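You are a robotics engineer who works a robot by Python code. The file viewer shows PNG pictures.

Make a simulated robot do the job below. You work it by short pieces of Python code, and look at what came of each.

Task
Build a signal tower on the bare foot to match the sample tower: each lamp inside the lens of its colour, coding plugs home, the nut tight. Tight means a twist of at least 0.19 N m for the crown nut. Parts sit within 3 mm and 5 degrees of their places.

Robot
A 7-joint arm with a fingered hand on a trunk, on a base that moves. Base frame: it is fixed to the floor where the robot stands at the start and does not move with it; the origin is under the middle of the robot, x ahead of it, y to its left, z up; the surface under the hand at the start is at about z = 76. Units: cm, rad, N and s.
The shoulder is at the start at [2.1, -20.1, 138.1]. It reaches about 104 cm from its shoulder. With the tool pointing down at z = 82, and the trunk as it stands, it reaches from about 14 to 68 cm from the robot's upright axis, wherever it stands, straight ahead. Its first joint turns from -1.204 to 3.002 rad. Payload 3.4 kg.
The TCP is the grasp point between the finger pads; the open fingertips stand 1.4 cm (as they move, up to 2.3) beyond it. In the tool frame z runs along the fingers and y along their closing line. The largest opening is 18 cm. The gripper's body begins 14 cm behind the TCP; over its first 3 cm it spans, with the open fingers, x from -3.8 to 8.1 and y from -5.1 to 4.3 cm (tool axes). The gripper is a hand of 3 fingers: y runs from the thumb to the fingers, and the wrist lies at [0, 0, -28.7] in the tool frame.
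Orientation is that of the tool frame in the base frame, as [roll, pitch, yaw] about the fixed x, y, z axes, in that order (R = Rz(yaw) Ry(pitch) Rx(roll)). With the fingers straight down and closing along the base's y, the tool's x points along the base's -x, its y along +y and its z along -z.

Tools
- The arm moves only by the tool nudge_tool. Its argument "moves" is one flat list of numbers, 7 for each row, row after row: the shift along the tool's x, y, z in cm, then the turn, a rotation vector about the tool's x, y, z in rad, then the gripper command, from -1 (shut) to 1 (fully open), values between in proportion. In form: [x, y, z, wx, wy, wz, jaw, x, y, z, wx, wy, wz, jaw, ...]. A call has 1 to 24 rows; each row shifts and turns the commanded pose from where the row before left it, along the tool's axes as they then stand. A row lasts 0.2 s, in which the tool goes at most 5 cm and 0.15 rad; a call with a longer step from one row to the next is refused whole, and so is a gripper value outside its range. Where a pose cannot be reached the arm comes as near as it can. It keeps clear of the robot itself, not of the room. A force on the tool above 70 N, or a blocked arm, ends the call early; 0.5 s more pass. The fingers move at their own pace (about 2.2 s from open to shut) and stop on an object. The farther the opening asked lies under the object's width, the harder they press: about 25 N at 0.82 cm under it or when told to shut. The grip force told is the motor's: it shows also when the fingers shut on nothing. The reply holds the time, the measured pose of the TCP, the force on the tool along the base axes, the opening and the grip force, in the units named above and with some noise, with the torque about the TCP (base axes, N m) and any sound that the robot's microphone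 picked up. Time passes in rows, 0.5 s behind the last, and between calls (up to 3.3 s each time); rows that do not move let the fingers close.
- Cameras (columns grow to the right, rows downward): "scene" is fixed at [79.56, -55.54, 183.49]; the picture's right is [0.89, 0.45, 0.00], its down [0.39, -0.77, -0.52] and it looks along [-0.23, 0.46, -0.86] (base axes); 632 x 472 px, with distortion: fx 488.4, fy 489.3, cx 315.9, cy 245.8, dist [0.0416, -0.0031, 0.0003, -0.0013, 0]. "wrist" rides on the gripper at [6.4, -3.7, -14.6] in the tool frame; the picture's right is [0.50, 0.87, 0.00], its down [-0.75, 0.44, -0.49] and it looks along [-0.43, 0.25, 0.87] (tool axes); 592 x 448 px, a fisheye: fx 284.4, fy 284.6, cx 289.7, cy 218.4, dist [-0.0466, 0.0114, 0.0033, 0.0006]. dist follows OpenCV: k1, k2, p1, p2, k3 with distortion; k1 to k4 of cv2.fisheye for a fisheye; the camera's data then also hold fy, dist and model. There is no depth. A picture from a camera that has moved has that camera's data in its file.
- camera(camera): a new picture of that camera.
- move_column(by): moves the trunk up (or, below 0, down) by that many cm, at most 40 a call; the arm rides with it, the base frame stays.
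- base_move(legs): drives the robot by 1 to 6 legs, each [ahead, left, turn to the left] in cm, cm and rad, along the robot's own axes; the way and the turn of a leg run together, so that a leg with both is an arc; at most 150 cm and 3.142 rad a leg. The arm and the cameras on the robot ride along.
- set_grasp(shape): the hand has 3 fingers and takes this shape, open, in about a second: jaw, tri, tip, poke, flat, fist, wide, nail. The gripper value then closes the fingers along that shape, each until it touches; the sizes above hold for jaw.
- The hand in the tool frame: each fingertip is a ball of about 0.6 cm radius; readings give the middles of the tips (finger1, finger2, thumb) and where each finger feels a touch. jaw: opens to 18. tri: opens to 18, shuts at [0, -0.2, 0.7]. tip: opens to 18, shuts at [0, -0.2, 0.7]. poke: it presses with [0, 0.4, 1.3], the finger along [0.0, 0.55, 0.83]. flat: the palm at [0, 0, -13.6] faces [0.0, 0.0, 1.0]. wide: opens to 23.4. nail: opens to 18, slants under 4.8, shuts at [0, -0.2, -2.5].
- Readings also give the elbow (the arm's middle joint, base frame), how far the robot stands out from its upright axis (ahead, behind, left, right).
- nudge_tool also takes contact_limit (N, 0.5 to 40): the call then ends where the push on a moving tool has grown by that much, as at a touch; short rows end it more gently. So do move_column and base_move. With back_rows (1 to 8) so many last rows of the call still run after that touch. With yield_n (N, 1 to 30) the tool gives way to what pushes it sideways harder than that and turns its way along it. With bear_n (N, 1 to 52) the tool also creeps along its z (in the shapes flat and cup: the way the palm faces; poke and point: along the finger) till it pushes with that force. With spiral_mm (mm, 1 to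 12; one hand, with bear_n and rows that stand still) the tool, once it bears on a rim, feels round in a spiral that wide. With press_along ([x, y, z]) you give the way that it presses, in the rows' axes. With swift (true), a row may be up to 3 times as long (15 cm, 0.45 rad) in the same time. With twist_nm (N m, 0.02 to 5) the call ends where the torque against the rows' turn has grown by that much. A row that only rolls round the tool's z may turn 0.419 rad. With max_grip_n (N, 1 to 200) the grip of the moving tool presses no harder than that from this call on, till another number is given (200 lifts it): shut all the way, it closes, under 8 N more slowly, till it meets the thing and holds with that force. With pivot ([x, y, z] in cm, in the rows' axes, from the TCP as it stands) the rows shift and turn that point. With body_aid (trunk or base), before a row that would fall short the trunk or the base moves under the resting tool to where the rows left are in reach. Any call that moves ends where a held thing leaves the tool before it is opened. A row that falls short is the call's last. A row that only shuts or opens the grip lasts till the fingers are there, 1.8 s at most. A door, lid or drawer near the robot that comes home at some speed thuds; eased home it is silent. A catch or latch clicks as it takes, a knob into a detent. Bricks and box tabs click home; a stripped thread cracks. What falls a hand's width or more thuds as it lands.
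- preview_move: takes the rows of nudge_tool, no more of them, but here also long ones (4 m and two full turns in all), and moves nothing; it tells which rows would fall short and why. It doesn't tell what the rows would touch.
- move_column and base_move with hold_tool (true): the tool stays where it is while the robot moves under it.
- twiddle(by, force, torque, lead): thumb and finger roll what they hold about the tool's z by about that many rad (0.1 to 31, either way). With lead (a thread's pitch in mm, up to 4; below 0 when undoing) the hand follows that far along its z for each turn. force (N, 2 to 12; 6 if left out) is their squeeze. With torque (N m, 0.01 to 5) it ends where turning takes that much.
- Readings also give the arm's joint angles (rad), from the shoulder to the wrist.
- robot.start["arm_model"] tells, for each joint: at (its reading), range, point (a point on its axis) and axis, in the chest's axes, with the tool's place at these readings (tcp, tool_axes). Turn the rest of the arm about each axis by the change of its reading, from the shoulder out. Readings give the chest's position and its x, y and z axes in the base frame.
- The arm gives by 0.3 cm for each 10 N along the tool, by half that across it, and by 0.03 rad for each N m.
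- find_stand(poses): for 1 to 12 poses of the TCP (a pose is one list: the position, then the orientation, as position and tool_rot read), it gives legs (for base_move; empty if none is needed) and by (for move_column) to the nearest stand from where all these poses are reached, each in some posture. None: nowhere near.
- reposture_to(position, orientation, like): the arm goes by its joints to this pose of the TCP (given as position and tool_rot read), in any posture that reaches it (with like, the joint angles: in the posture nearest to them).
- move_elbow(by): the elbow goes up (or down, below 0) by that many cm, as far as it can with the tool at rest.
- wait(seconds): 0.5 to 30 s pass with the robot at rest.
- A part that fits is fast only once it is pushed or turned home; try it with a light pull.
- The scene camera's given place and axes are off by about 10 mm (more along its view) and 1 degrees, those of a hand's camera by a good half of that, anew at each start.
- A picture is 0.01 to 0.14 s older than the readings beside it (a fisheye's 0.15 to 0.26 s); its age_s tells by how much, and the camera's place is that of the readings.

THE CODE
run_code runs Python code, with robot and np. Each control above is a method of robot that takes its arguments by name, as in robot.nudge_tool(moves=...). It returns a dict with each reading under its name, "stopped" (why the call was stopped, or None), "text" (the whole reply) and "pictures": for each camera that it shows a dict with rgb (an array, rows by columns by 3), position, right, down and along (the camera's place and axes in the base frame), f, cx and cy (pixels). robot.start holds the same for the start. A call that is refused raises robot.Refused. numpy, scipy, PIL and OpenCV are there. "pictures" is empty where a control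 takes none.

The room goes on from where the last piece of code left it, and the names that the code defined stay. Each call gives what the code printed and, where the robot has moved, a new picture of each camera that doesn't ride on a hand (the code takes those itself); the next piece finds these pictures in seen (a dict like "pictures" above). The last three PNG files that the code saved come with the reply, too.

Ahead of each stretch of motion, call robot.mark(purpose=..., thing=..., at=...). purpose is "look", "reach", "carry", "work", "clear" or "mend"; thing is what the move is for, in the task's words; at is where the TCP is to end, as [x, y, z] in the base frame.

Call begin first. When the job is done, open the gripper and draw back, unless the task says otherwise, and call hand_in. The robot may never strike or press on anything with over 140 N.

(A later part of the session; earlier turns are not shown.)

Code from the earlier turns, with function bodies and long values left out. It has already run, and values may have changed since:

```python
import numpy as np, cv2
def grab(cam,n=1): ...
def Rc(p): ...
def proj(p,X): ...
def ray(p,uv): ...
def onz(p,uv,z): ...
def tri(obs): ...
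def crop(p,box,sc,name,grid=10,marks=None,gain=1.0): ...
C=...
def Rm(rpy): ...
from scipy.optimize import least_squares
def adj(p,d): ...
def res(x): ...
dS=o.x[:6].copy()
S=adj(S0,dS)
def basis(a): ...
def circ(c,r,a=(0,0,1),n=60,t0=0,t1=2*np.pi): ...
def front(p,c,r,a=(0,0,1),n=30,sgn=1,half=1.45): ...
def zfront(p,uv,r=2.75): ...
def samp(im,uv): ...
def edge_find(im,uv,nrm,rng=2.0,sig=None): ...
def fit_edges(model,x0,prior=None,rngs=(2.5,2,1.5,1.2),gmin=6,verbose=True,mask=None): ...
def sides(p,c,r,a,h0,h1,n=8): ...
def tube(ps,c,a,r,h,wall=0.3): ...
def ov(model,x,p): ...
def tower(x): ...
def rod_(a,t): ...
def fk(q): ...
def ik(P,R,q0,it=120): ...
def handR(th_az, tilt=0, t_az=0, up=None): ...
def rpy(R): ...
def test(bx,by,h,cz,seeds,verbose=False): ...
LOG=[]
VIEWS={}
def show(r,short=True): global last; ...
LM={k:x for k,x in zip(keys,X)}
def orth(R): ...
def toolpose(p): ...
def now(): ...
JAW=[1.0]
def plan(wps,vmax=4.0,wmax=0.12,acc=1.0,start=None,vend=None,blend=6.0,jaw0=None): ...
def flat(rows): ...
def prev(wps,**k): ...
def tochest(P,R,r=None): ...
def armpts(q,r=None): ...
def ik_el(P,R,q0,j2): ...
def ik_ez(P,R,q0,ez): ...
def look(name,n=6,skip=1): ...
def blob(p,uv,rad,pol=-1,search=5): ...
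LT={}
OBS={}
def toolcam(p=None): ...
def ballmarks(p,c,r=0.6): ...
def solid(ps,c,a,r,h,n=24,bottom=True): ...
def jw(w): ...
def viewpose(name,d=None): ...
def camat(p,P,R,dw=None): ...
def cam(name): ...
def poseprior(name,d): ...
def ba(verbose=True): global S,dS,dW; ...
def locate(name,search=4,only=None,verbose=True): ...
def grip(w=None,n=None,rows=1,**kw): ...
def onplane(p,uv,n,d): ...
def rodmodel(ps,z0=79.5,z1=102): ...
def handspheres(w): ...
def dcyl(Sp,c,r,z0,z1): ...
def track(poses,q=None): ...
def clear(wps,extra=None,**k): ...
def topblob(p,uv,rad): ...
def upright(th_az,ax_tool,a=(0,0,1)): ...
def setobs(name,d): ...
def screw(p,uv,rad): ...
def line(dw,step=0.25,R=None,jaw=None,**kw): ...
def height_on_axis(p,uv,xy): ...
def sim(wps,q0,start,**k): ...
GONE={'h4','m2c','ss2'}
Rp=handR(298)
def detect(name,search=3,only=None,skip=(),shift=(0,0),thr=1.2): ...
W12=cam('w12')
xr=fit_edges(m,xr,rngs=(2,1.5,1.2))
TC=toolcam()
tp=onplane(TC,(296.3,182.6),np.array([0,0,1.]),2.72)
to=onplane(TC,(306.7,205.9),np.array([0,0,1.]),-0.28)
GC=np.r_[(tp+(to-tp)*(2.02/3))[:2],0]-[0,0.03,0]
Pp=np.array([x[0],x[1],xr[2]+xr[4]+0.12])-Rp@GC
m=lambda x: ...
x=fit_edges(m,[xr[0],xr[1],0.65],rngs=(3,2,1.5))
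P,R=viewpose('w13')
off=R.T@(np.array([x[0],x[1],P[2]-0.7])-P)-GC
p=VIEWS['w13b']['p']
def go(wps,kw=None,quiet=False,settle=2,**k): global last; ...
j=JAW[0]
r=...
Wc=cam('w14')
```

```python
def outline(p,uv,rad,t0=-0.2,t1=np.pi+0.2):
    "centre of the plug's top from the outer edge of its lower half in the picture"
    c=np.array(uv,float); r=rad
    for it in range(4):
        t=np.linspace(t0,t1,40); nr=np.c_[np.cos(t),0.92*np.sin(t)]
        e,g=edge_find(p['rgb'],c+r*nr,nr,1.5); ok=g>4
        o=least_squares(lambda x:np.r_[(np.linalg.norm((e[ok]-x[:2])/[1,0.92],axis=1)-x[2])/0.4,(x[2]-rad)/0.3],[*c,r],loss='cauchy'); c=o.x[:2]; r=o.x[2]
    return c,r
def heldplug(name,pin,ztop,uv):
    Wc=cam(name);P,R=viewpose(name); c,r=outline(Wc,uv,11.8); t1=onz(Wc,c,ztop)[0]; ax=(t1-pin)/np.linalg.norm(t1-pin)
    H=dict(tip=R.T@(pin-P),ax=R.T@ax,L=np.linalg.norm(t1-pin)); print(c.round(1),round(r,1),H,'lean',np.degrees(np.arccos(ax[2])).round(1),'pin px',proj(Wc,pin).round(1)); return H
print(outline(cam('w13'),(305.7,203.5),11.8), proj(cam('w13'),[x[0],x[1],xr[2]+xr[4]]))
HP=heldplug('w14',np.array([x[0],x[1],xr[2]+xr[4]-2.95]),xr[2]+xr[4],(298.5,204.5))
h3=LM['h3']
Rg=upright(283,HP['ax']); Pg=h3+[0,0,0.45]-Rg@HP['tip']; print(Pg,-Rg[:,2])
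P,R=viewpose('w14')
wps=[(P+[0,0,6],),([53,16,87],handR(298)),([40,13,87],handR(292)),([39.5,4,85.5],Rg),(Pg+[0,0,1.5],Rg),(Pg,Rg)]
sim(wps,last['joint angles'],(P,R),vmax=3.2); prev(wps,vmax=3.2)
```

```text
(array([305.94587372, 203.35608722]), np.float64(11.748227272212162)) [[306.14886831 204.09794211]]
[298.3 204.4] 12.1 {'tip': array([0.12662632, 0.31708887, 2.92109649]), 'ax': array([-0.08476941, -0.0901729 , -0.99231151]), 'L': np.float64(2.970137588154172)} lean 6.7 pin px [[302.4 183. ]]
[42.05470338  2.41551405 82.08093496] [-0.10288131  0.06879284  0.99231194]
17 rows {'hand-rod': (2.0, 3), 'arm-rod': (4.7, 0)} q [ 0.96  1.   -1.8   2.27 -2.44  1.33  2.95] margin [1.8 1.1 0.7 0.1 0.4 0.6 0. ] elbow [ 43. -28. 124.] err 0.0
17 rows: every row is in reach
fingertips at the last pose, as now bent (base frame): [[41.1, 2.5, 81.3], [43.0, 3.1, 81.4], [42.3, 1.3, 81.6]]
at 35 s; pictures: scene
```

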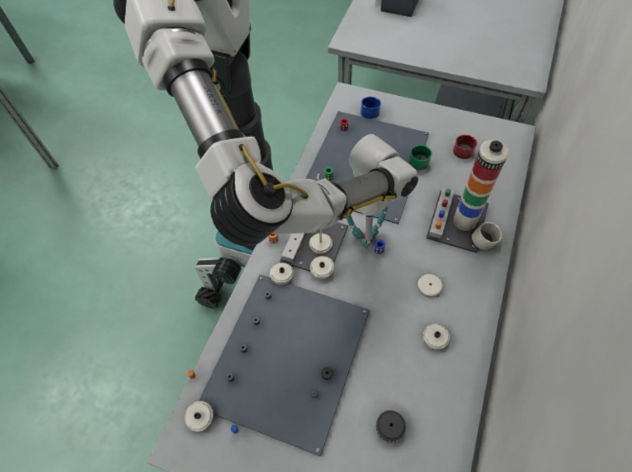

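```python
def plugpx(tip_uv,top_uv,ztop,L=2.95):
    TC=toolcam(); n=np.array([0,0,1.]); top=onplane(TC,top_uv,n,ztop); tip=onplane(TC,tip_uv,n,ztop+L); ax=(top-tip)/np.linalg.norm(top-tip)
    H=dict(tip=tip,ax=ax,L=np.linalg.norm(top-tip)); print(H,np.degrees(np.arccos(-ax[2])).round(1)); return H
HP=plugpx((298.5,183.3),(298.3,204.4),-0.03)
Rg=upright(292,HP['ax']); Pg=h3+[0,0,0.45]-Rg@HP['tip']; print(Pg,-Rg[:,2])
wps=[(P+[0,0,6],),([53,17,87],handR(300)),([40,13.5,87],handR(298)),([39.5,4,85.5],Rg),(Pg+[0,0,1.5],Rg),(Pg,Rg)]
sim(wps,last['joint angles'],(P,R),vmax=3.2)
robot.mark(purpose='carry',thing='red coding plug',at=[float(v) for v in Pg-[0,0,1.7]])
r=go(wps,start=(P,R),vmax=3.2,vend=0.5,quiet=True)
look('w15',8); locate('w15',4,skip=None) if False else locate('w15',4,only=['h1','h2','m2a','m1a','fs1','fs2','fs3','p1','cap','m1b'])
Wc=cam('w15');P,R=viewpose('w15'); tipw=P+R@HP['tip'];print('tip',tipw,'d',h3-tipw)
crop(Wc,(0,0,592,448),2,'a.png',grid=50,marks=[proj(Wc,LM[k]) for k in OBS['w15']])
crop(Wc,(275,165,325,225),14,'b.png',grid=5,gain=1.3,marks=[proj(Wc,circ(tipw,0.18,R@HP['ax'],16)),proj(Wc,circ(h3,0.25,n=16)),proj(Wc,circ(tipw+R@HP['ax']*HP['L'],0.65,R@HP['ax'],30))])
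Sx=adj(grab('scene',8),dS)
crop(Sx,(280,205,320,245),18,'c.png',grid=5,gain=1.2,marks=[proj(S,[tipw,h3,tipw+R@HP['ax']*HP['L']])])
```

```text
{'tip': array([-0.0178217 ,  0.10804374,  2.92      ]), 'ax': array([-0.03487149, -0.02042999, -0.99918296]), 'L': np.float64(2.9524122282787157)} 2.3
[42.0697106   2.40400236 82.06216928] [-0.03998549  0.00587927  0.99918296]
17 rows {'hand-rod': (2.2, 3), 'arm-rod': (4.1, 16)} q [ 1.08  1.04 -1.91  2.23 -2.34  1.17  2.73] margin [1.8 1.1 0.7 0.2 0.5 0.6 0.1] elbow [ 44. -29. 127.] err 0.0
20 rows -> [42.01, 2.36, 82.22] F [-0.7, 1.1, 0.9] w 1.14 elbow [43.91, -29.4, 126.38] [1.058, 1.031, -1.881, 2.236, -2.325, 1.201, 2.728]
w15 at [42.02  2.36 82.29] tilt [-0.032  0.005] corr [ 0.04 -0.05  0.05] {'h1': 0.6, 'h2': 0.2, 'cap': 0.5, 'fs2': 0.9}
tip [42.08529168  2.44877115 79.37327091] d [ 0.07725837  0.04491163 -0.68030175]
at 40 s; pictures: scene, a.png, b.png, c.png
```

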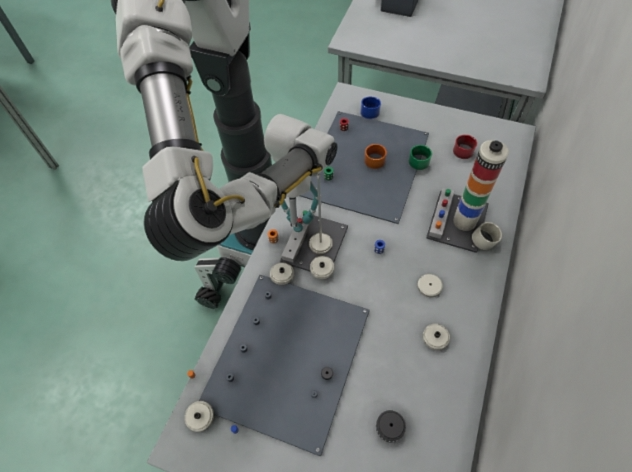

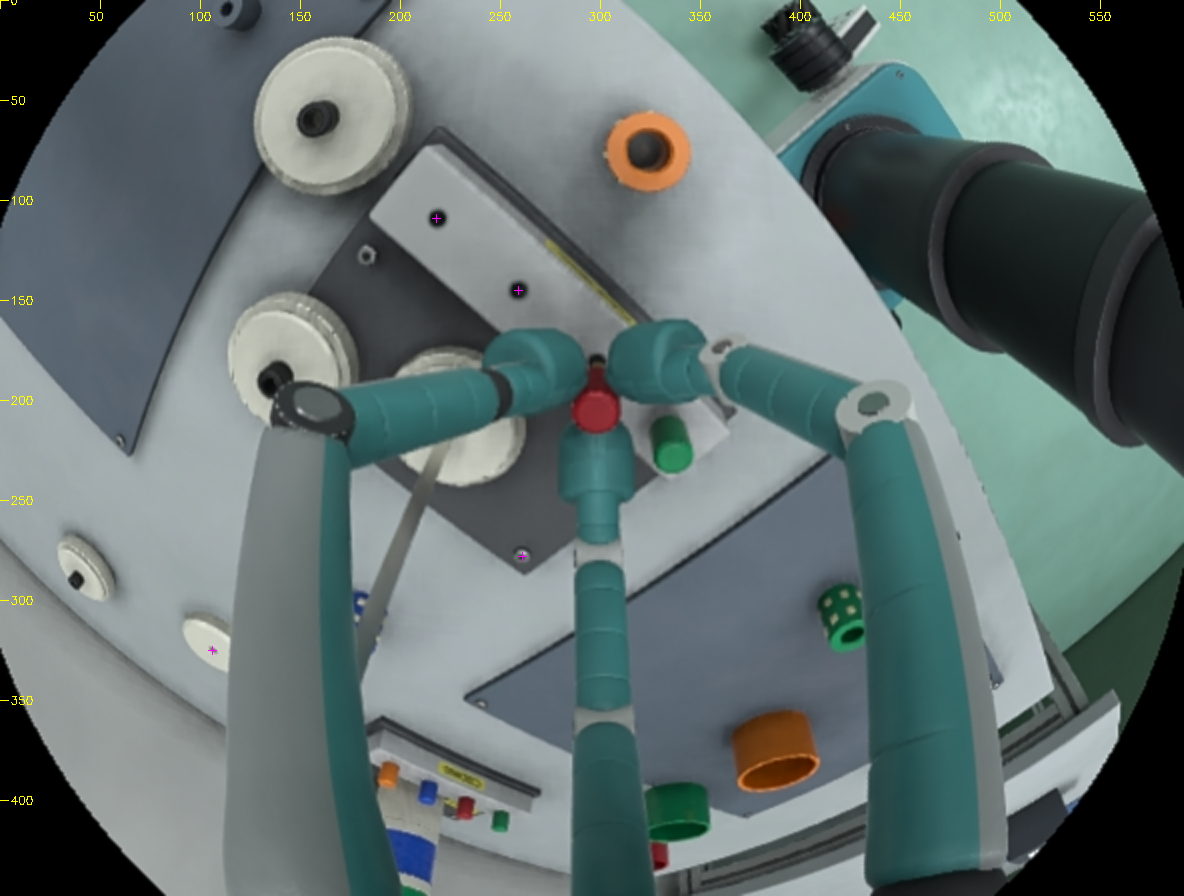

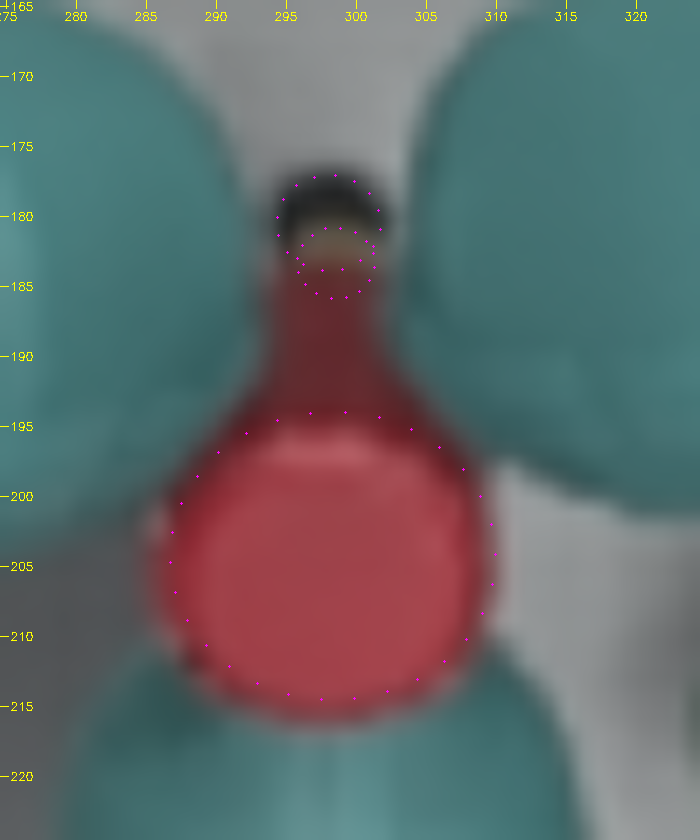

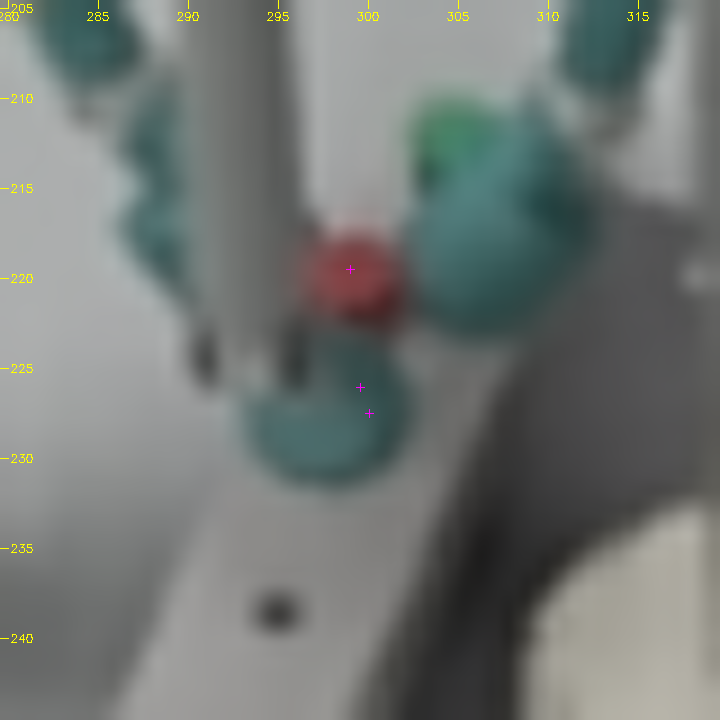

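```python
robot.mark(purpose='work',thing='red coding plug',at=[42.09,2.40,80.4])
d=h3-tipw
rows=[[*(R.T@np.array([d[0]*0.7,d[1]*0.7,-0.2])),0,0,0,-1],[*(R.T@np.array([d[0]*0.3,d[1]*0.3,-0.2])),0,0,0,-1]]+[[*(R.T@np.array([0,0,-0.2])),0,0,0,-1]]*5
r=robot.nudge_tool(moves=flat(rows),contact_limit=5); print(r['stopped']); show(r)
if r['stopped'] is None and r['contact_force'][2]<3:
    r=line([0,0,-1.2],0.15,R=R,contact_limit=18,max_grip_n=22)
look('w16',8); locate('w16',4,only=['h1','h2','m2a','m1a','fs1','fs2','fs3','p1','cap','m1b'])
Wc=cam('w16'); c,_=outline(Wc,(298.5,206),12); print(c,height_on_axis(Wc,c,h3),h3)
crop(Wc,(275,165,325,225),14,'b.png',grid=5,gain=1.3,marks=[proj(Wc,circ(h3,0.65,n=30)),proj(Wc,circ(h3+[0,0,1.8],0.65,n=30))])
```

```text
None
clock: 41.3
position: [42.14, 2.31, 80.94]
tool_rot: [-3.124, 0.027, -2.753]
contact_force: [-0.5, -0.3, 3.2]
torque: [0.01, 0.04, 0.01]
grip_width: 1.15
grip_force: 5.9
fingertips: [[0.87, 0.51, 0.75], [-1.08, 0.55, 0.67], [0.03, -1.05, 0.55]]
touch: [[0.53, 0.39, 0.66], [-0.85, 0.42, 0.73], [-0.07, -0.56, 0.57]]
joint angles: [1.063, 1.014, -1.908, 2.21, -2.334, 1.178, 2.737]
elbow: [44.41, -28.8, 125.96]
joints allow a turn about the tool's z of: [0.349, -6.109]
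trunk travel left (down, up): [-48.7, 5.6]
w16 at [42.12  2.42 81.09] tilt [-0.031  0.006] corr [ 0.02 -0.04  0.16] {'h1': 0.2, 'h2': 0.2, 'cap': 0.2, 'fs2': 1.0}
[298.02858429 205.59742408] (81.34, array([ 0.8, -0. ])) [42.16255005  2.49368278 78.69296916]
at 41 s; pictures: scene, b.png
```

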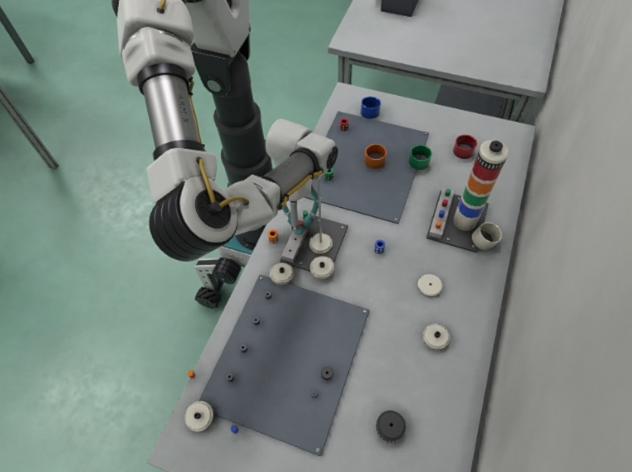

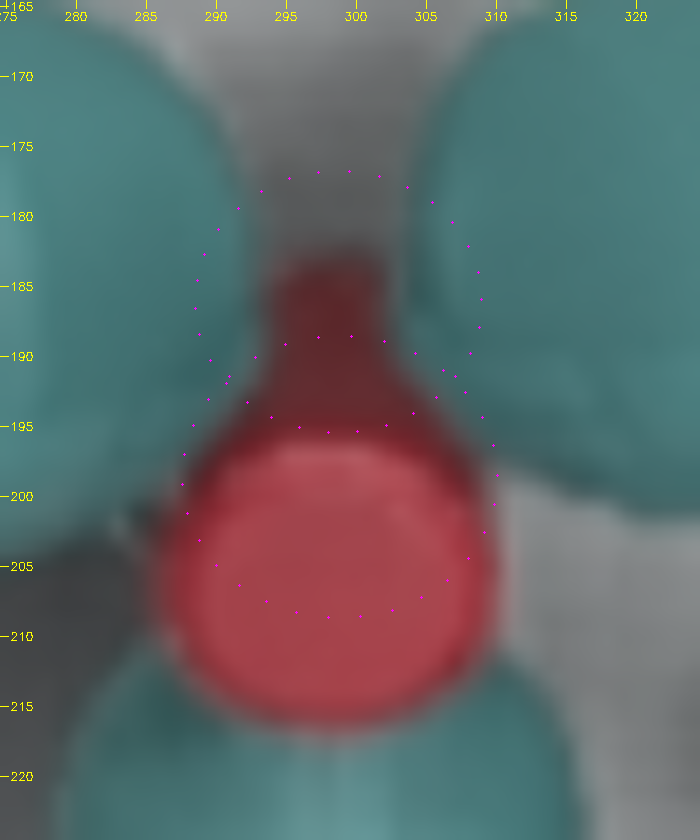

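```python
r=line([0,0,-1.6],0.16,R=R,contact_limit=18,max_grip_n=22)
look('w17',8); locate('w17',4,only=['h1','h2','m2a','m1a','fs1','fs2','fs3','p1','cap','m1b'])
Wc=cam('w17'); c,_=outline(Wc,(299,207),12); print(c,height_on_axis(Wc,c,h3),h3)
crop(Wc,(275,165,325,225),14,'b.png',grid=5,gain=1.3,marks=[proj(Wc,circ(h3,0.65,n=30)),proj(Wc,circ(h3+[0,0,1.8],0.65,n=30))])
```

```text
stopped stopped in row 10: the force on the tool changed by as much as was asked; the commanded pose now lies on the row's line, as far along as the tool got
clock: 44.0
position: [42.12, 2.4, 80.17]
tool_rot: [-3.124, 0.027, -2.753]
contact_force: [-1.5, -0.6, 2.6]
torque: [0.04, -0.01, -0.01]
grip_width: 1.23
grip_force: 22.5
fingertips: [[0.77, 0.39, 0.57], [-1.08, 0.55, 0.67], [-0.02, -0.89, 0.52]]
touch: [[0.55, 0.26, 0.51], [-0.74, 0.5, 0.53], [-0.14, -0.49, 0.51]]
joint angles: [1.042, 1.011, -1.901, 2.194, -2.347, 1.169, 2.733]
elbow: [44.2, -28.93, 125.58]
joints allow a turn about the tool's z of: [0.349, -6.109]
trunk travel left (down, up): [-48.6, 5.6]
heard: snap
stopped in row 10: the force on the tool changed by as much as was asked; the commanded pose now lies on the row's line, as far along as the tool got
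w17 at [42.05  2.36 80.19] tilt [-0.031  0.006] corr [ 0.12 -0.06 -0.03] {'h1': 0.1, 'h2': 0.1, 'cap': 0.7, 'fs2': 1.0}
[299.09819905 207.59036165] (80.52, array([-0.5,  0. ])) [42.16255005  2.49368278 78.69296916]
at 44 s; pictures: scene, b.png
```

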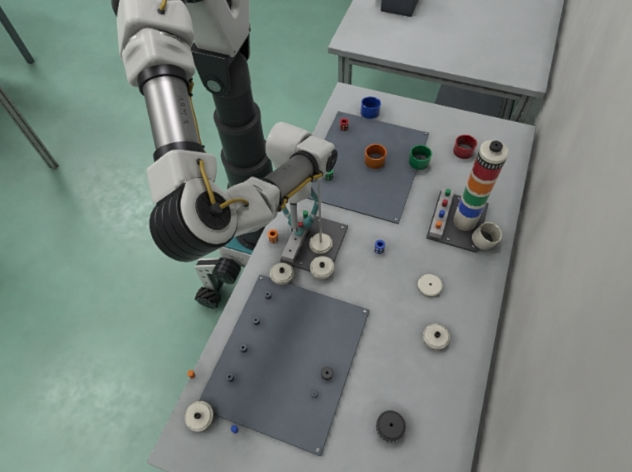

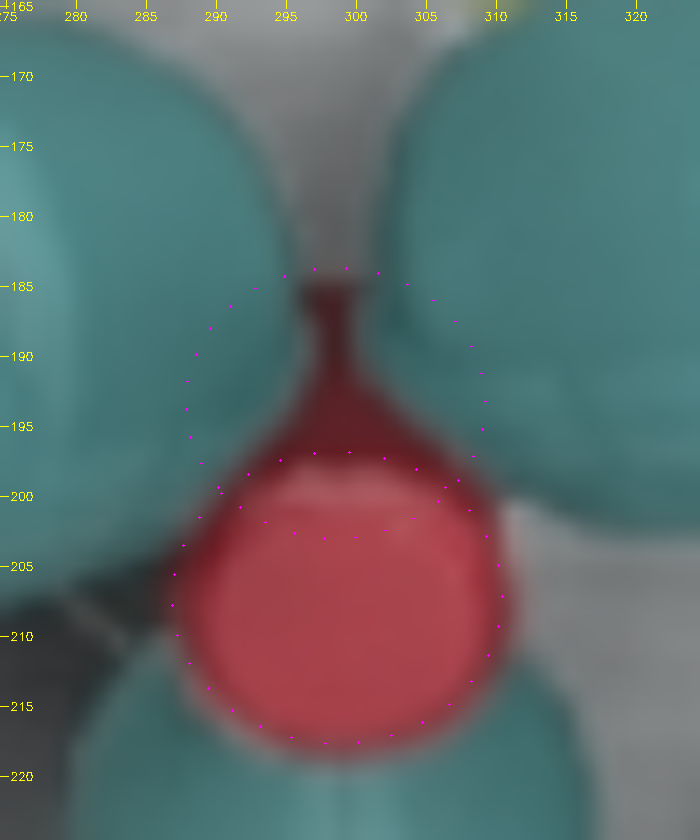

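```python
for r_ in LOG:
    print(r_['clock'],r_['position'],r_['contact_force'],[l for l in r_['text'].split('\n') if 'heard' in l])
print(last.keys())
```

```text
2.5 [65.14, -16.59, 121.57] [-0.4, -0.1, -1.1] []
6.0 [56.95, -19.21, 94.99] [0.0, 0.4, -0.4] []
8.5 [57.22, -18.92, 83.22] [0.5, 0.4, -0.3] []
10.2 [57.47, -19.24, 79.22] [0.0, -0.3, 0.9] []
11.6 [57.45, -19.25, 79.21] [-0.1, -0.2, 0.2] []
16.1 [41.4, 5.62, 82.66] [0.5, 0.4, -0.4] []
17.2 [41.75, 5.78, 81.64] [-0.6, 0.6, -1.0] []
19.5 [41.66, 5.7, 80.3] [-0.7, -1.8, 9.7] []
21.3 [41.63, 5.65, 80.04] [-0.1, -0.9, 3.5] []
25.1 [41.56, 9.58, 86.88] [-0.1, 0.2, -0.5] []
27.0 [44.94, 16.15, 88.16] [-0.2, -0.1, 0.3] []
28.9 [44.92, 16.16, 88.16] [-0.1, 0.5, 0.1] []
31.6 [57.79, 7.52, 82.05] [0.0, 0.4, 0.5] []
33.0 [57.99, 7.42, 78.94] [0.6, 0.6, 0.1] []
35.4 [58.12, 7.67, 78.9] [1.1, 0.4, -0.4] []
39.5 [42.01, 2.36, 82.22] [-0.7, 1.1, 0.9] []
41.3 [42.14, 2.31, 80.94] [-0.5, -0.3, 3.2] []
44.0 [42.12, 2.4, 80.17] [-1.5, -0.6, 2.6] ['heard: snap']
dict_keys(['stopped', 'text', 'clock', 'position', 'tool_rot', 'contact_force', 'torque', 'grip_width', 'grip_force', 'shape', 'fingertips', 'touch', 'joint angles', 'elbow', "joints allow a turn about the tool's z of", 'trunk travel left (down, up)', 'robot x, y, heading', 'stands out', 'chest position', 'chest axes', 'heard', 'stopped in row 10', 'pictures'])
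at 44 s; pictures: none, as the robot has not moved
```

```python
P,R=viewpose('w17'); Rv=handR(294); h4=LM['h4']
robot.mark(purpose='clear',thing='red coding plug',at=[42.05,2.4,82.8])
r=robot.nudge_tool(moves=flat([[0,0,-0.1,0,0,0,jw(2.4)]]),max_grip_n=8); JAW[0]=jw(2.4); print(r['grip_width'],r['contact_force'])
robot.mark(purpose='mend',thing='green coding plug',at=[float(h4[0]),float(h4[1]),81.7])
Pq=np.array([h4[0],h4[1],82.7])-Rv@np.array([0,0.08,0])
wps=[(P+[0,0,3.0],Rv,jw(2.4)),([Pq[0],Pq[1]-0.8,83.3],Rv,-1),(Pq,Rv,-1)]
sim(wps,last['joint angles'],(P+[0,0,0.1],R),vmax=1.5,acc=0.6)
r=go(wps,start=(P+[0,0,0.1],R),vmax=1.5,acc=0.6,quiet=True)
GONE|={'h3','h4'}
look('w18',6); locate('w18',4,only=['h1','h2','m2a','m1a','fs1','fs2','fs3','p1','cap','m1b'])
Wc=cam('w18');P,R=viewpose('w18'); print(last['fingertips'],'plug top in tool',R.T@(h4+[0,0,1.95]-P))
crop(Wc,(235,130,355,250),7,'b.png',grid=10,gain=1.2,marks=[proj(Wc,circ(h4+[0,0,1.9],0.65,n=30)),proj(Wc,circ(h3+[0,0,1.8],0.65,n=30))])
```

```text
2.17 [-0.1, 0.3, 0.7]
7 rows {'hand-rod': (2.0, 2), 'arm-rod': (3.0, 0)} q [ 1.08  0.94 -1.87  2.21 -2.26  1.22  2.73] margin [1.9 1.3 0.7 0.3 0.5 0.8 0.3] elbow [ 46. -27. 125.] err 0.0
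9 rows -> [41.99, 5.98, 82.57] F [0.6, 0.1, -0.6] w 0.02 elbow [46.38, -26.37, 124.96] [1.07, 0.923, -1.861, 2.213, -2.269, 1.251, 2.754]
w18 at [41.97  6.01 82.62] tilt [-0.005  0.003] corr [-0.09 -0.07  0.03] {'h1': 0.1, 'h2': 0.1, 'cap': 0.3, 'fs1': 1.0, 'fs2': 0.9}
[[0.46, 0.19, 0.71], [-0.4, 0.19, 0.72], [-0.05, -0.5, 0.71]] plug top in tool [0.1865441  0.15424666 1.97159083]
at 48 s; pictures: scene, b.png
```

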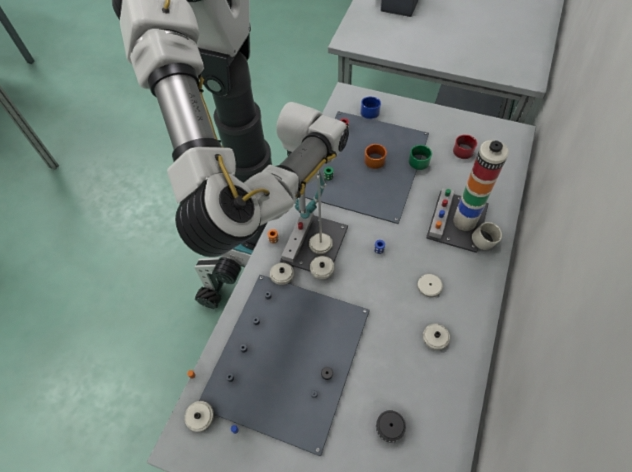

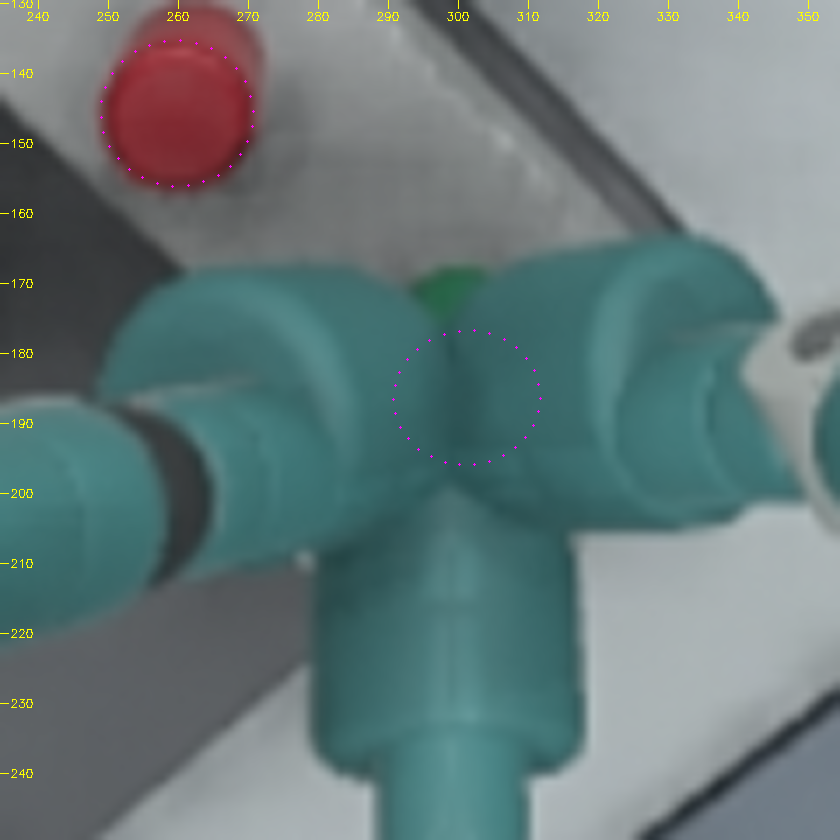

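```python
rows=[[0.09,0.06,0.15,0,0,0,-1],[0.08,0.05,0.15,0,0,0,-1]]+[[0,0,0.16,0,0,0,-1]]*9
r=robot.nudge_tool(moves=flat(rows),contact_limit=20); show(r)
look('w19',4); locate('w19',4,only=['h1','h2','m2a','m1a','fs1','fs2','fs3','p1','cap','m1b'])
```

```text
clock: 50.8
position: [41.72, 6.01, 82.03]
tool_rot: [-3.137, 0.002, -2.728]
contact_force: [0.8, -0.2, 2.5]
torque: [-0.03, 0.02, 0.02]
grip_width: 0.02
grip_force: 8.2
fingertips: [[0.49, 0.21, 0.62], [-0.4, 0.19, 0.72], [0.03, -0.62, 0.73]]
joint angles: [1.051, 0.92, -1.857, 2.204, -2.283, 1.25, 2.756]
elbow: [46.15, -26.23, 124.18]
joints allow a turn about the tool's z of: [0.349, -6.283]
trunk travel left (down, up): [-48.7, 5.5]
heard: snap
stopped in row 11: the force on the tool changed by as much as was asked; the commanded pose now lies on the row's line, as far along as the tool got
w19 at [41.62  6.04 82.02] tilt [-0.004  0.004] corr [-0.06 -0.01  0.02] {'h1': 0.1, 'h2': 0.1, 'cap': 0.2, 'fs1': 1.1, 'fs2': 1.1}
at 51 s; pictures: scene
```

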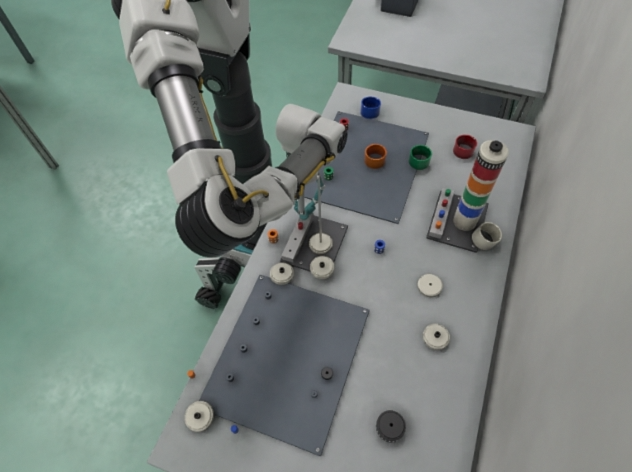

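```python
W0c=cam('w0')
for k in('plB','plO','dD','dA','dB','dC'):
    X_,e=tri([(S,C[k][0]),(W0c,C[k][1])]); LM[k]=X_; print(k,X_.round(2),e)
m=lambda x:solid([S,W0c],[x[0],x[1],77.25],(0,0),0.65,1.68)
xb=fit_edges(m,LM['plB'][:2],rngs=(2,1.5,1.2)); xo=fit_edges(m,LM['plO'][:2],rngs=(2,1.5,1.2))
GC=np.array([0.03,0.16,0])
Rp=handR(285); Pp=np.array([xb[0],xb[1],82.0])-Rp@GC
P,R=viewpose('w19')
wps=[(P+[-0.5,0,4],),([37.5,0,87.5],None,jw(1)),([40,-16,88],None,jw(3)),([51,-43,86],Rp),(Pp,Rp,jw(3.0))]
q,st=sim(wps,last['joint angles'],(P,R),vmax=4.4,acc=1.3,vend=0.6)
back=[([xb[0],xb[1],86],),([39,-12,87],handR(298)),([39.5,-2.5,85],),([42.6,-1.07,83],),([42.6,-1.07,80.2],)]
sim(back,q,st,vmax=4.4,acc=1.3)
prev(wps+back,vmax=4.4)
```

```text
plB [ 52.98 -46.74  78.86] [array([-0.3,  0.2]), array([0.2, 0.3])]
plO [ 38.51 -41.33  78.8 ] [array([-0.2,  0.1]), array([0.1, 0.2])]
dD [ 44.8  -47.97  78.78] [array([-0.2,  0.1]), array([0.1, 0.2])]
dA [ 43.79 -10.29  78.71] [array([-0.1,  0.3]), array([0.3, 0.1])]
dB [52.07 -4.91 79.25] [array([-0. ,  0.3]), array([0.3, 0.1])]
dC [83.15 -9.14 78.51] [array([-0.,  0.]), array([0. , 0.1])]
fit [ 53.041 -46.735] sd [0.011 0.011] medres px 0.08 n 116
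fit [ 38.525 -41.301] sd [0.012 0.013] medres px 0.18 n 116
18 rows {'hand-rod': (3.3, 0), 'arm-rod': (5.3, 0)} q [ 1.16  1.55 -2.07  1.14 -1.08  0.76  0.83] margin [1.8 0.8 0.5 0.1 0.6 0.7 0.3] elbow [ 29. -38. 135.] err 0.0
16 rows {'hand-rod': (1.3, 15), 'arm-rod': (2.0, 15)} q [ 1.1   1.12 -1.96  2.15 -2.27  1.06  2.49] margin [1.7 0.8 0.5 0.2 0.6 0.9 0.5] elbow [ 42. -31. 128.] err 0.0
13 rows: every row is in reach
fingertips at the last pose, as now bent (base frame): [[42.1, -1.1, 79.4], [42.9, -0.7, 79.4], [42.9, -1.6, 79.4]]
at 51 s; pictures: scene
```

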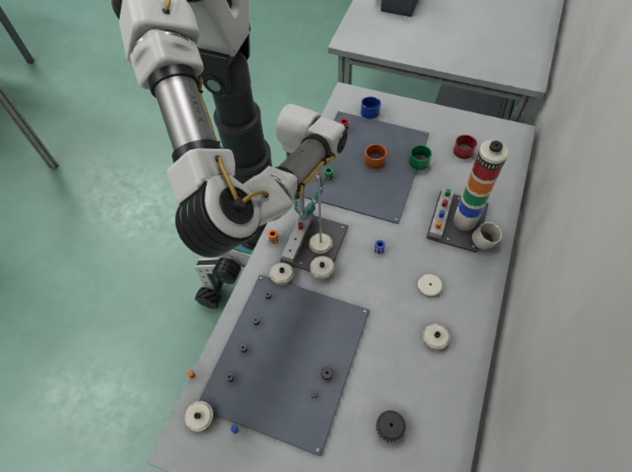

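```python
Rp=handR(296); Pp=np.array([xb[0],xb[1],81.6])-Rp@GC
robot.mark(purpose='reach',thing='blue coding plug',at=[float(Pp[0]),float(Pp[1]),79.0])
wps=[(P+[-0.5,0,4],),([37.5,0,87.5],None,jw(1)),([40,-16,88],None,jw(3)),([51.5,-44,86],Rp),(Pp,Rp,jw(3.0))]
r=go(wps,start=(P,R),vmax=4.4,acc=1.3,vend=0.6,quiet=True)
look('w20',8); locate('w20',4)
Wc=cam('w20')
m=lambda x:solid([Wc],[x[0],x[1],77.2],(0,0),x[2],1.66)
x=fit_edges(m,[xb[0],xb[1],0.65],rngs=(4,3,2,1.5))
P,R=viewpose('w20'); print('plug in tool',R.T@(np.array([x[0],x[1],78.3])-P))
crop(Wc,(0,0,592,448),2,'a.png',grid=50,marks=[proj(Wc,LM[k]) for k in LT])
crop(Wc,(255,140,340,225),9,'b.png',grid=5,marks=ov(m,x,Wc))
```

```text
20 rows -> [53.4, -46.96, 81.42] F [-0.1, 0.3, 0.2] w 2.93 elbow [28.54, -38.19, 135.27] [1.018, 1.557, -1.918, 1.162, -1.121, 0.757, 0.674]
w20 at [ 53.34 -46.93  81.43] tilt [-0.002 -0.002] corr [-0.    0.01 -0.01] {'cap': 0.4, 'laO': 0.5}
fit [ 53.006 -46.705   0.678] sd [0.005 0.005 0.004] medres px 0.12 n 57
plug in tool [0.20687772 0.34669837 3.13071831]
at 56 s; pictures: scene, a.png, b.png
```

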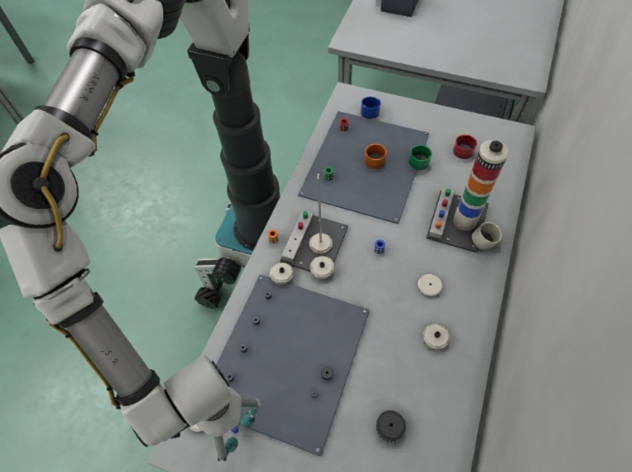

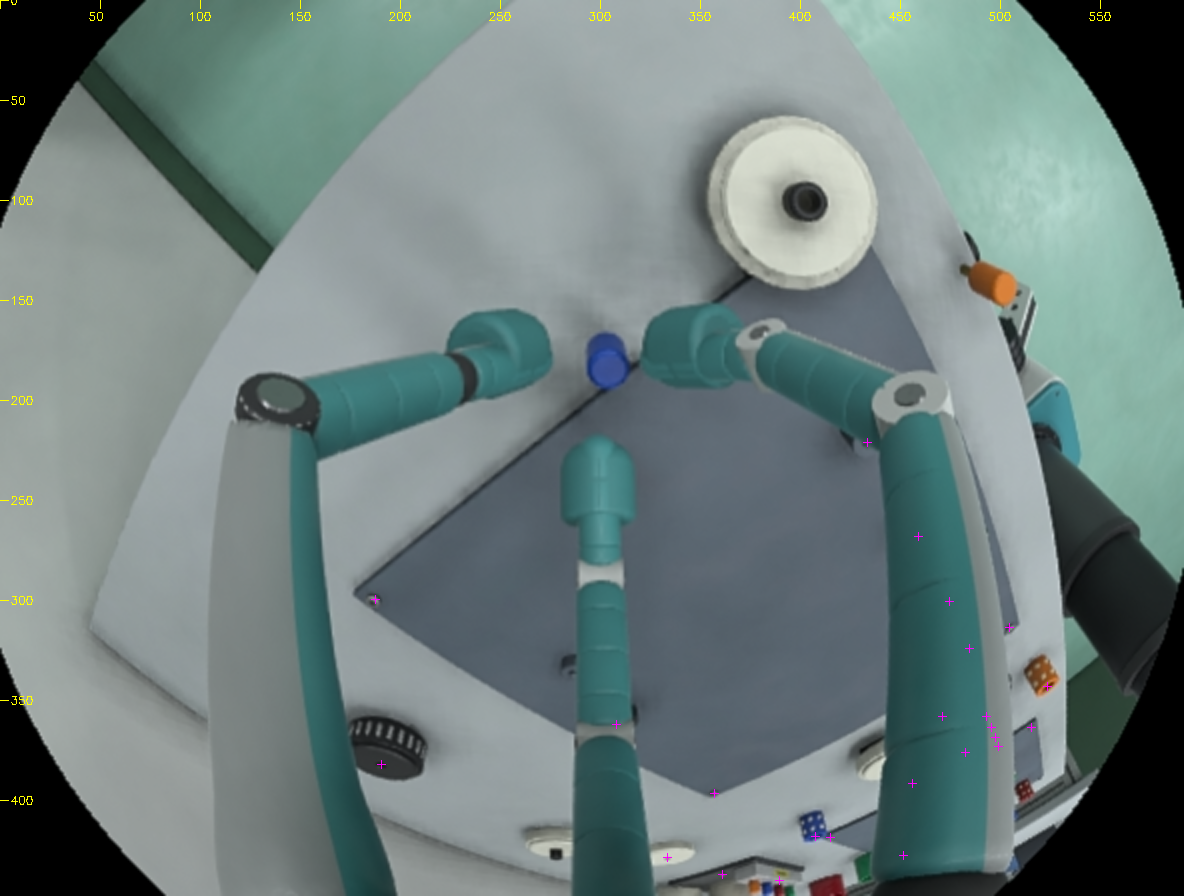

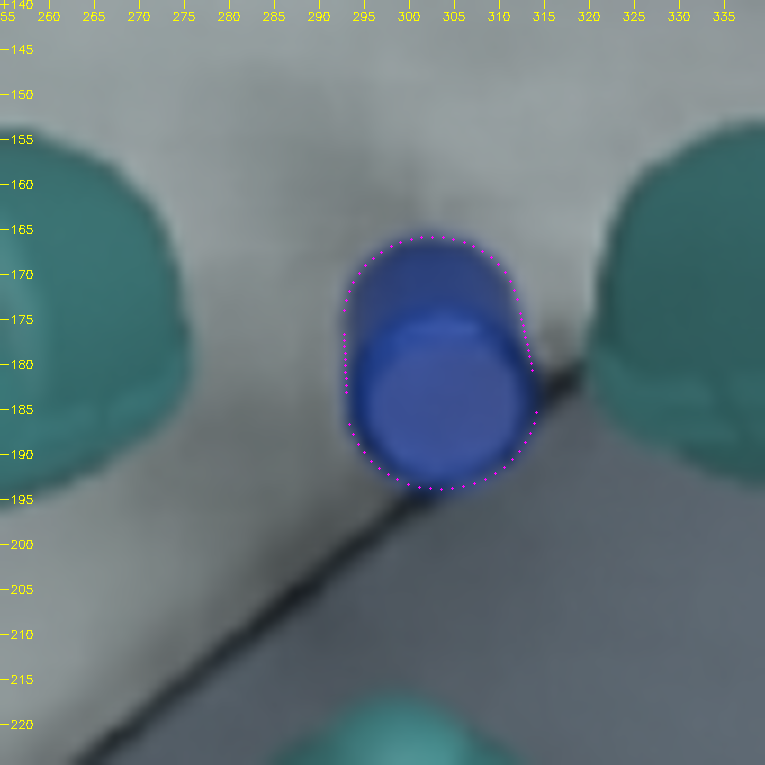

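```python
GC=np.array([0.0,0.13,0])
def pick(Pp,Rp,start,w,n,vmax=1.0,acc=0.5,extra=()):
    global last
    rows,_=plan(list(extra)+[(Pp,Rp,jw(w))],start=start,vmax=vmax,acc=acc)
    rows=np.vstack([rows,[[0,0,0,0,0,0,jw(w)]]*2,[[0,0,0,0,0,0,-1]]*2])
    r=robot.nudge_tool(moves=flat(rows),max_grip_n=n); JAW[0]=-1; print(r['stopped']); show(r); return r
Pp=np.array([x[0],x[1],78.98])-Rp@GC
r=pick(Pp,Rp,(P,R),2.4,6)
look('w21',6); locate('w21',3); Wc=cam('w21')
c,rr=outline(Wc,(299,204.5),12); print(c,rr)
crop(Wc,(270,165,330,225),12,'b.png',grid=5,gain=1.5,marks=[c])
```

```text
None
clock: 58.3
position: [53.13, -46.7, 78.92]
tool_rot: [3.141, 0.004, -2.689]
contact_force: [-0.4, -0.3, -0.2]
mean force: [0.08, -0.03, 0.17]
torque: [0.03, -0.01, -0.01]
grip_width: 0.99
grip_force: 6.0
fingertips: [[1.13, 0.59, 0.71], [-1.01, 0.68, 0.72], [-0.02, -0.91, 0.71]]
touch: [[0.74, 0.31, 0.75], [-0.56, 0.42, 0.76], [0.04, -0.59, 0.69]]
joint angles: [0.965, 1.51, -1.944, 1.127, -1.045, 0.695, 0.637]
elbow: [30.0, -38.11, 134.21]
joints allow a turn about the tool's z of: [2.443, -3.491]
trunk travel left (down, up): [-48.8, 5.4]
w21 at [ 53.04 -46.58  78.85] tilt [-0.002 -0.002] corr [ 0.02 -0.04  0.01] {'cap': 0.3, 'm2a': 0.3}
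[301.49261925 201.61119497] 11.97164619577467
at 58 s; pictures: scene, b.png
```

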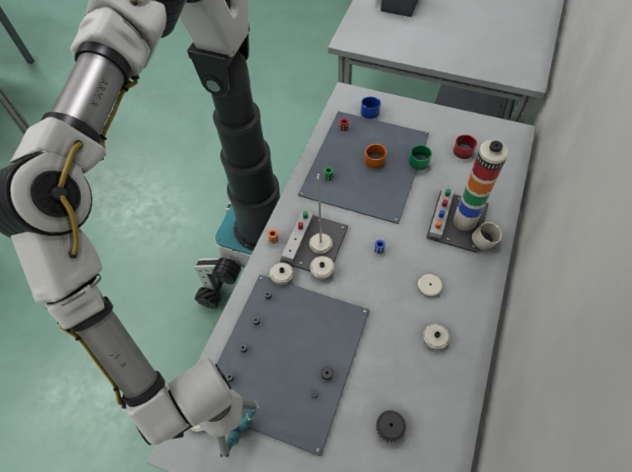

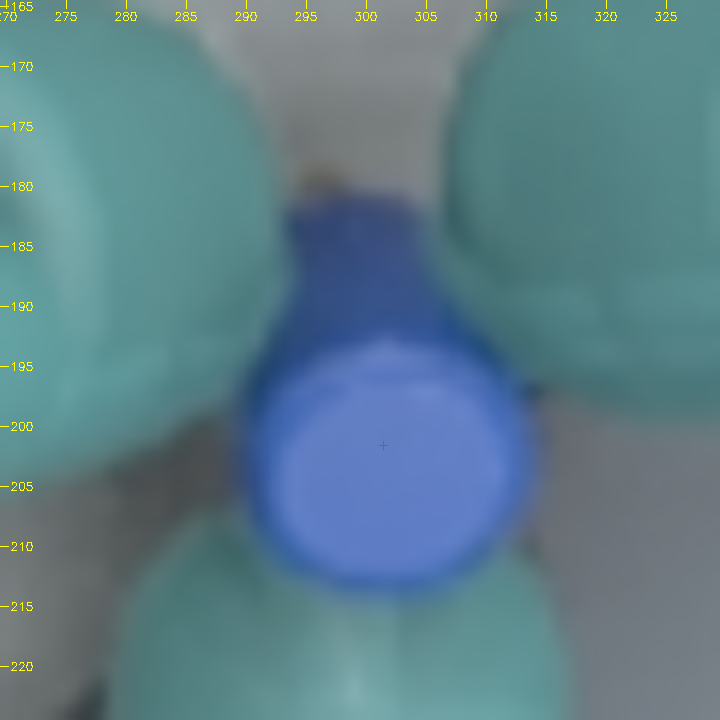

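```python
HP=plugpx((296.2,181.2),(301.5,202.6),0.0)
P,R=viewpose('w21'); h2=LM['h2']
for az in (300,305,310):
    Rg=upright(az,HP['ax']); Pg=h2+[0,0,0.45]-Rg@HP['tip']; print(az,-Rg[:,2])
    wps=[(P+[0,0,7],),([38.5,-12,87],Rg),([39,-2.5,85.5],),(Pg+[0,0,1.3],Rg),(Pg,Rg)]
    sim(wps+[(Pg-[0,0,1.9],)],last['joint angles'],(P,R),vmax=4.2,acc=1.2)
```

```text
{'tip': array([ 0.02733108, -0.08942071,  2.95      ]), 'ax': array([ 0.00805357,  0.08292628, -0.99652314]), 'L': np.float64(2.9602925177660255)} 4.8
300 [ 0.04843773 -0.06778948  0.99652314]
18 rows {'hand-rod': (1.2, 17), 'arm-rod': (1.8, 17)} q [ 0.98  1.18 -1.82  2.1  -2.16  1.    2.29] margin [1.9 0.8 0.6 0.2 0.7 0.9 0.7] elbow [ 39. -33. 128.] err 0.0
305 [ 0.05416166 -0.0633099   0.99652314]
18 rows {'hand-rod': (1.0, 17), 'arm-rod': (1.7, 17)} q [ 0.98  1.17 -1.81  2.1  -2.15  1.01  2.19] margin [1.9 0.8 0.6 0.2 0.7 0.9 0.8] elbow [ 39. -33. 128.] err 0.0
310 [ 0.05947338 -0.05834848  0.99652314]
18 rows {'hand-rod': (0.8, 17), 'arm-rod': (1.5, 17)} q [ 0.98  1.17 -1.81  2.09 -2.15  1.02  2.11] margin [1.9 0.8 0.6 0.2 0.7 0.9 0.9] elbow [ 40. -33. 128.] err 0.0
at 58 s; pictures: none, as the robot has not moved
```

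```python
def hoverplug(name,hole,az,via):
    global Rg,Pg,tipw,P,R,Wc
    Rg=upright(az,HP['ax']); Pg=hole+[0,0,0.4]-Rg@HP['tip']
    r=go(via(Rg)+[(Pg+[0,0,1.3],Rg),(Pg,Rg)],start=(P,R),vmax=4.2,acc=1.2,vend=0.5,quiet=True)
    look(name,8); locate(name,4,only=['h1','h2','m2a','m1a','fs1','fs2','fs3','p1','p2','cap','m1b','nut'])
    Wc=cam(name);P,R=viewpose(name); tipw=P+R@HP['tip'];print('tip',tipw,'d',hole-tipw)
    crop(Wc,(0,0,592,448),2,'a.png',grid=50,marks=[proj(Wc,LM[k]) for k in OBS[name]])
    crop(Wc,(275,165,325,225),14,'b.png',grid=5,gain=1.3,marks=[proj(Wc,circ(tipw,0.18,R@HP['ax'],16)),proj(Wc,circ(hole,0.25,n=16)),proj(Wc,circ(tipw+R@HP['ax']*HP['L'],0.65,R@HP['ax'],30))])
robot.mark(purpose='carry',thing='blue coding plug',at=[float(h2[0]),float(h2[1]),80.2])
GONE|={'h2'}
hoverplug('w22',h2,299,lambda Rg:[(P+[0,0,7],),([38.5,-12,87],Rg),([39,-2.5,85.5],)])
```

```text
20 rows -> [42.39, -1.43, 82.13] F [-0.5, 0.0, -0.2] w 0.95 elbow [38.6, -33.48, 128.63] [0.997, 1.216, -1.796, 2.166, -2.154, 1.044, 2.309]
w22 at [42.45 -1.38 82.13] tilt [ 0.047 -0.069] corr [ 0.08 -0.16  0.04] {'h1': 0.1, 'cap': 0.6, 'm2a': 0.8, 'fs2': 0.6, 'fs3': 0.5}
tip [42.32599689 -1.27040796 79.18067211] d [ 0.26624621  0.20029181 -0.4720608 ]
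at 63 s; pictures: scene, a.png, b.png
```

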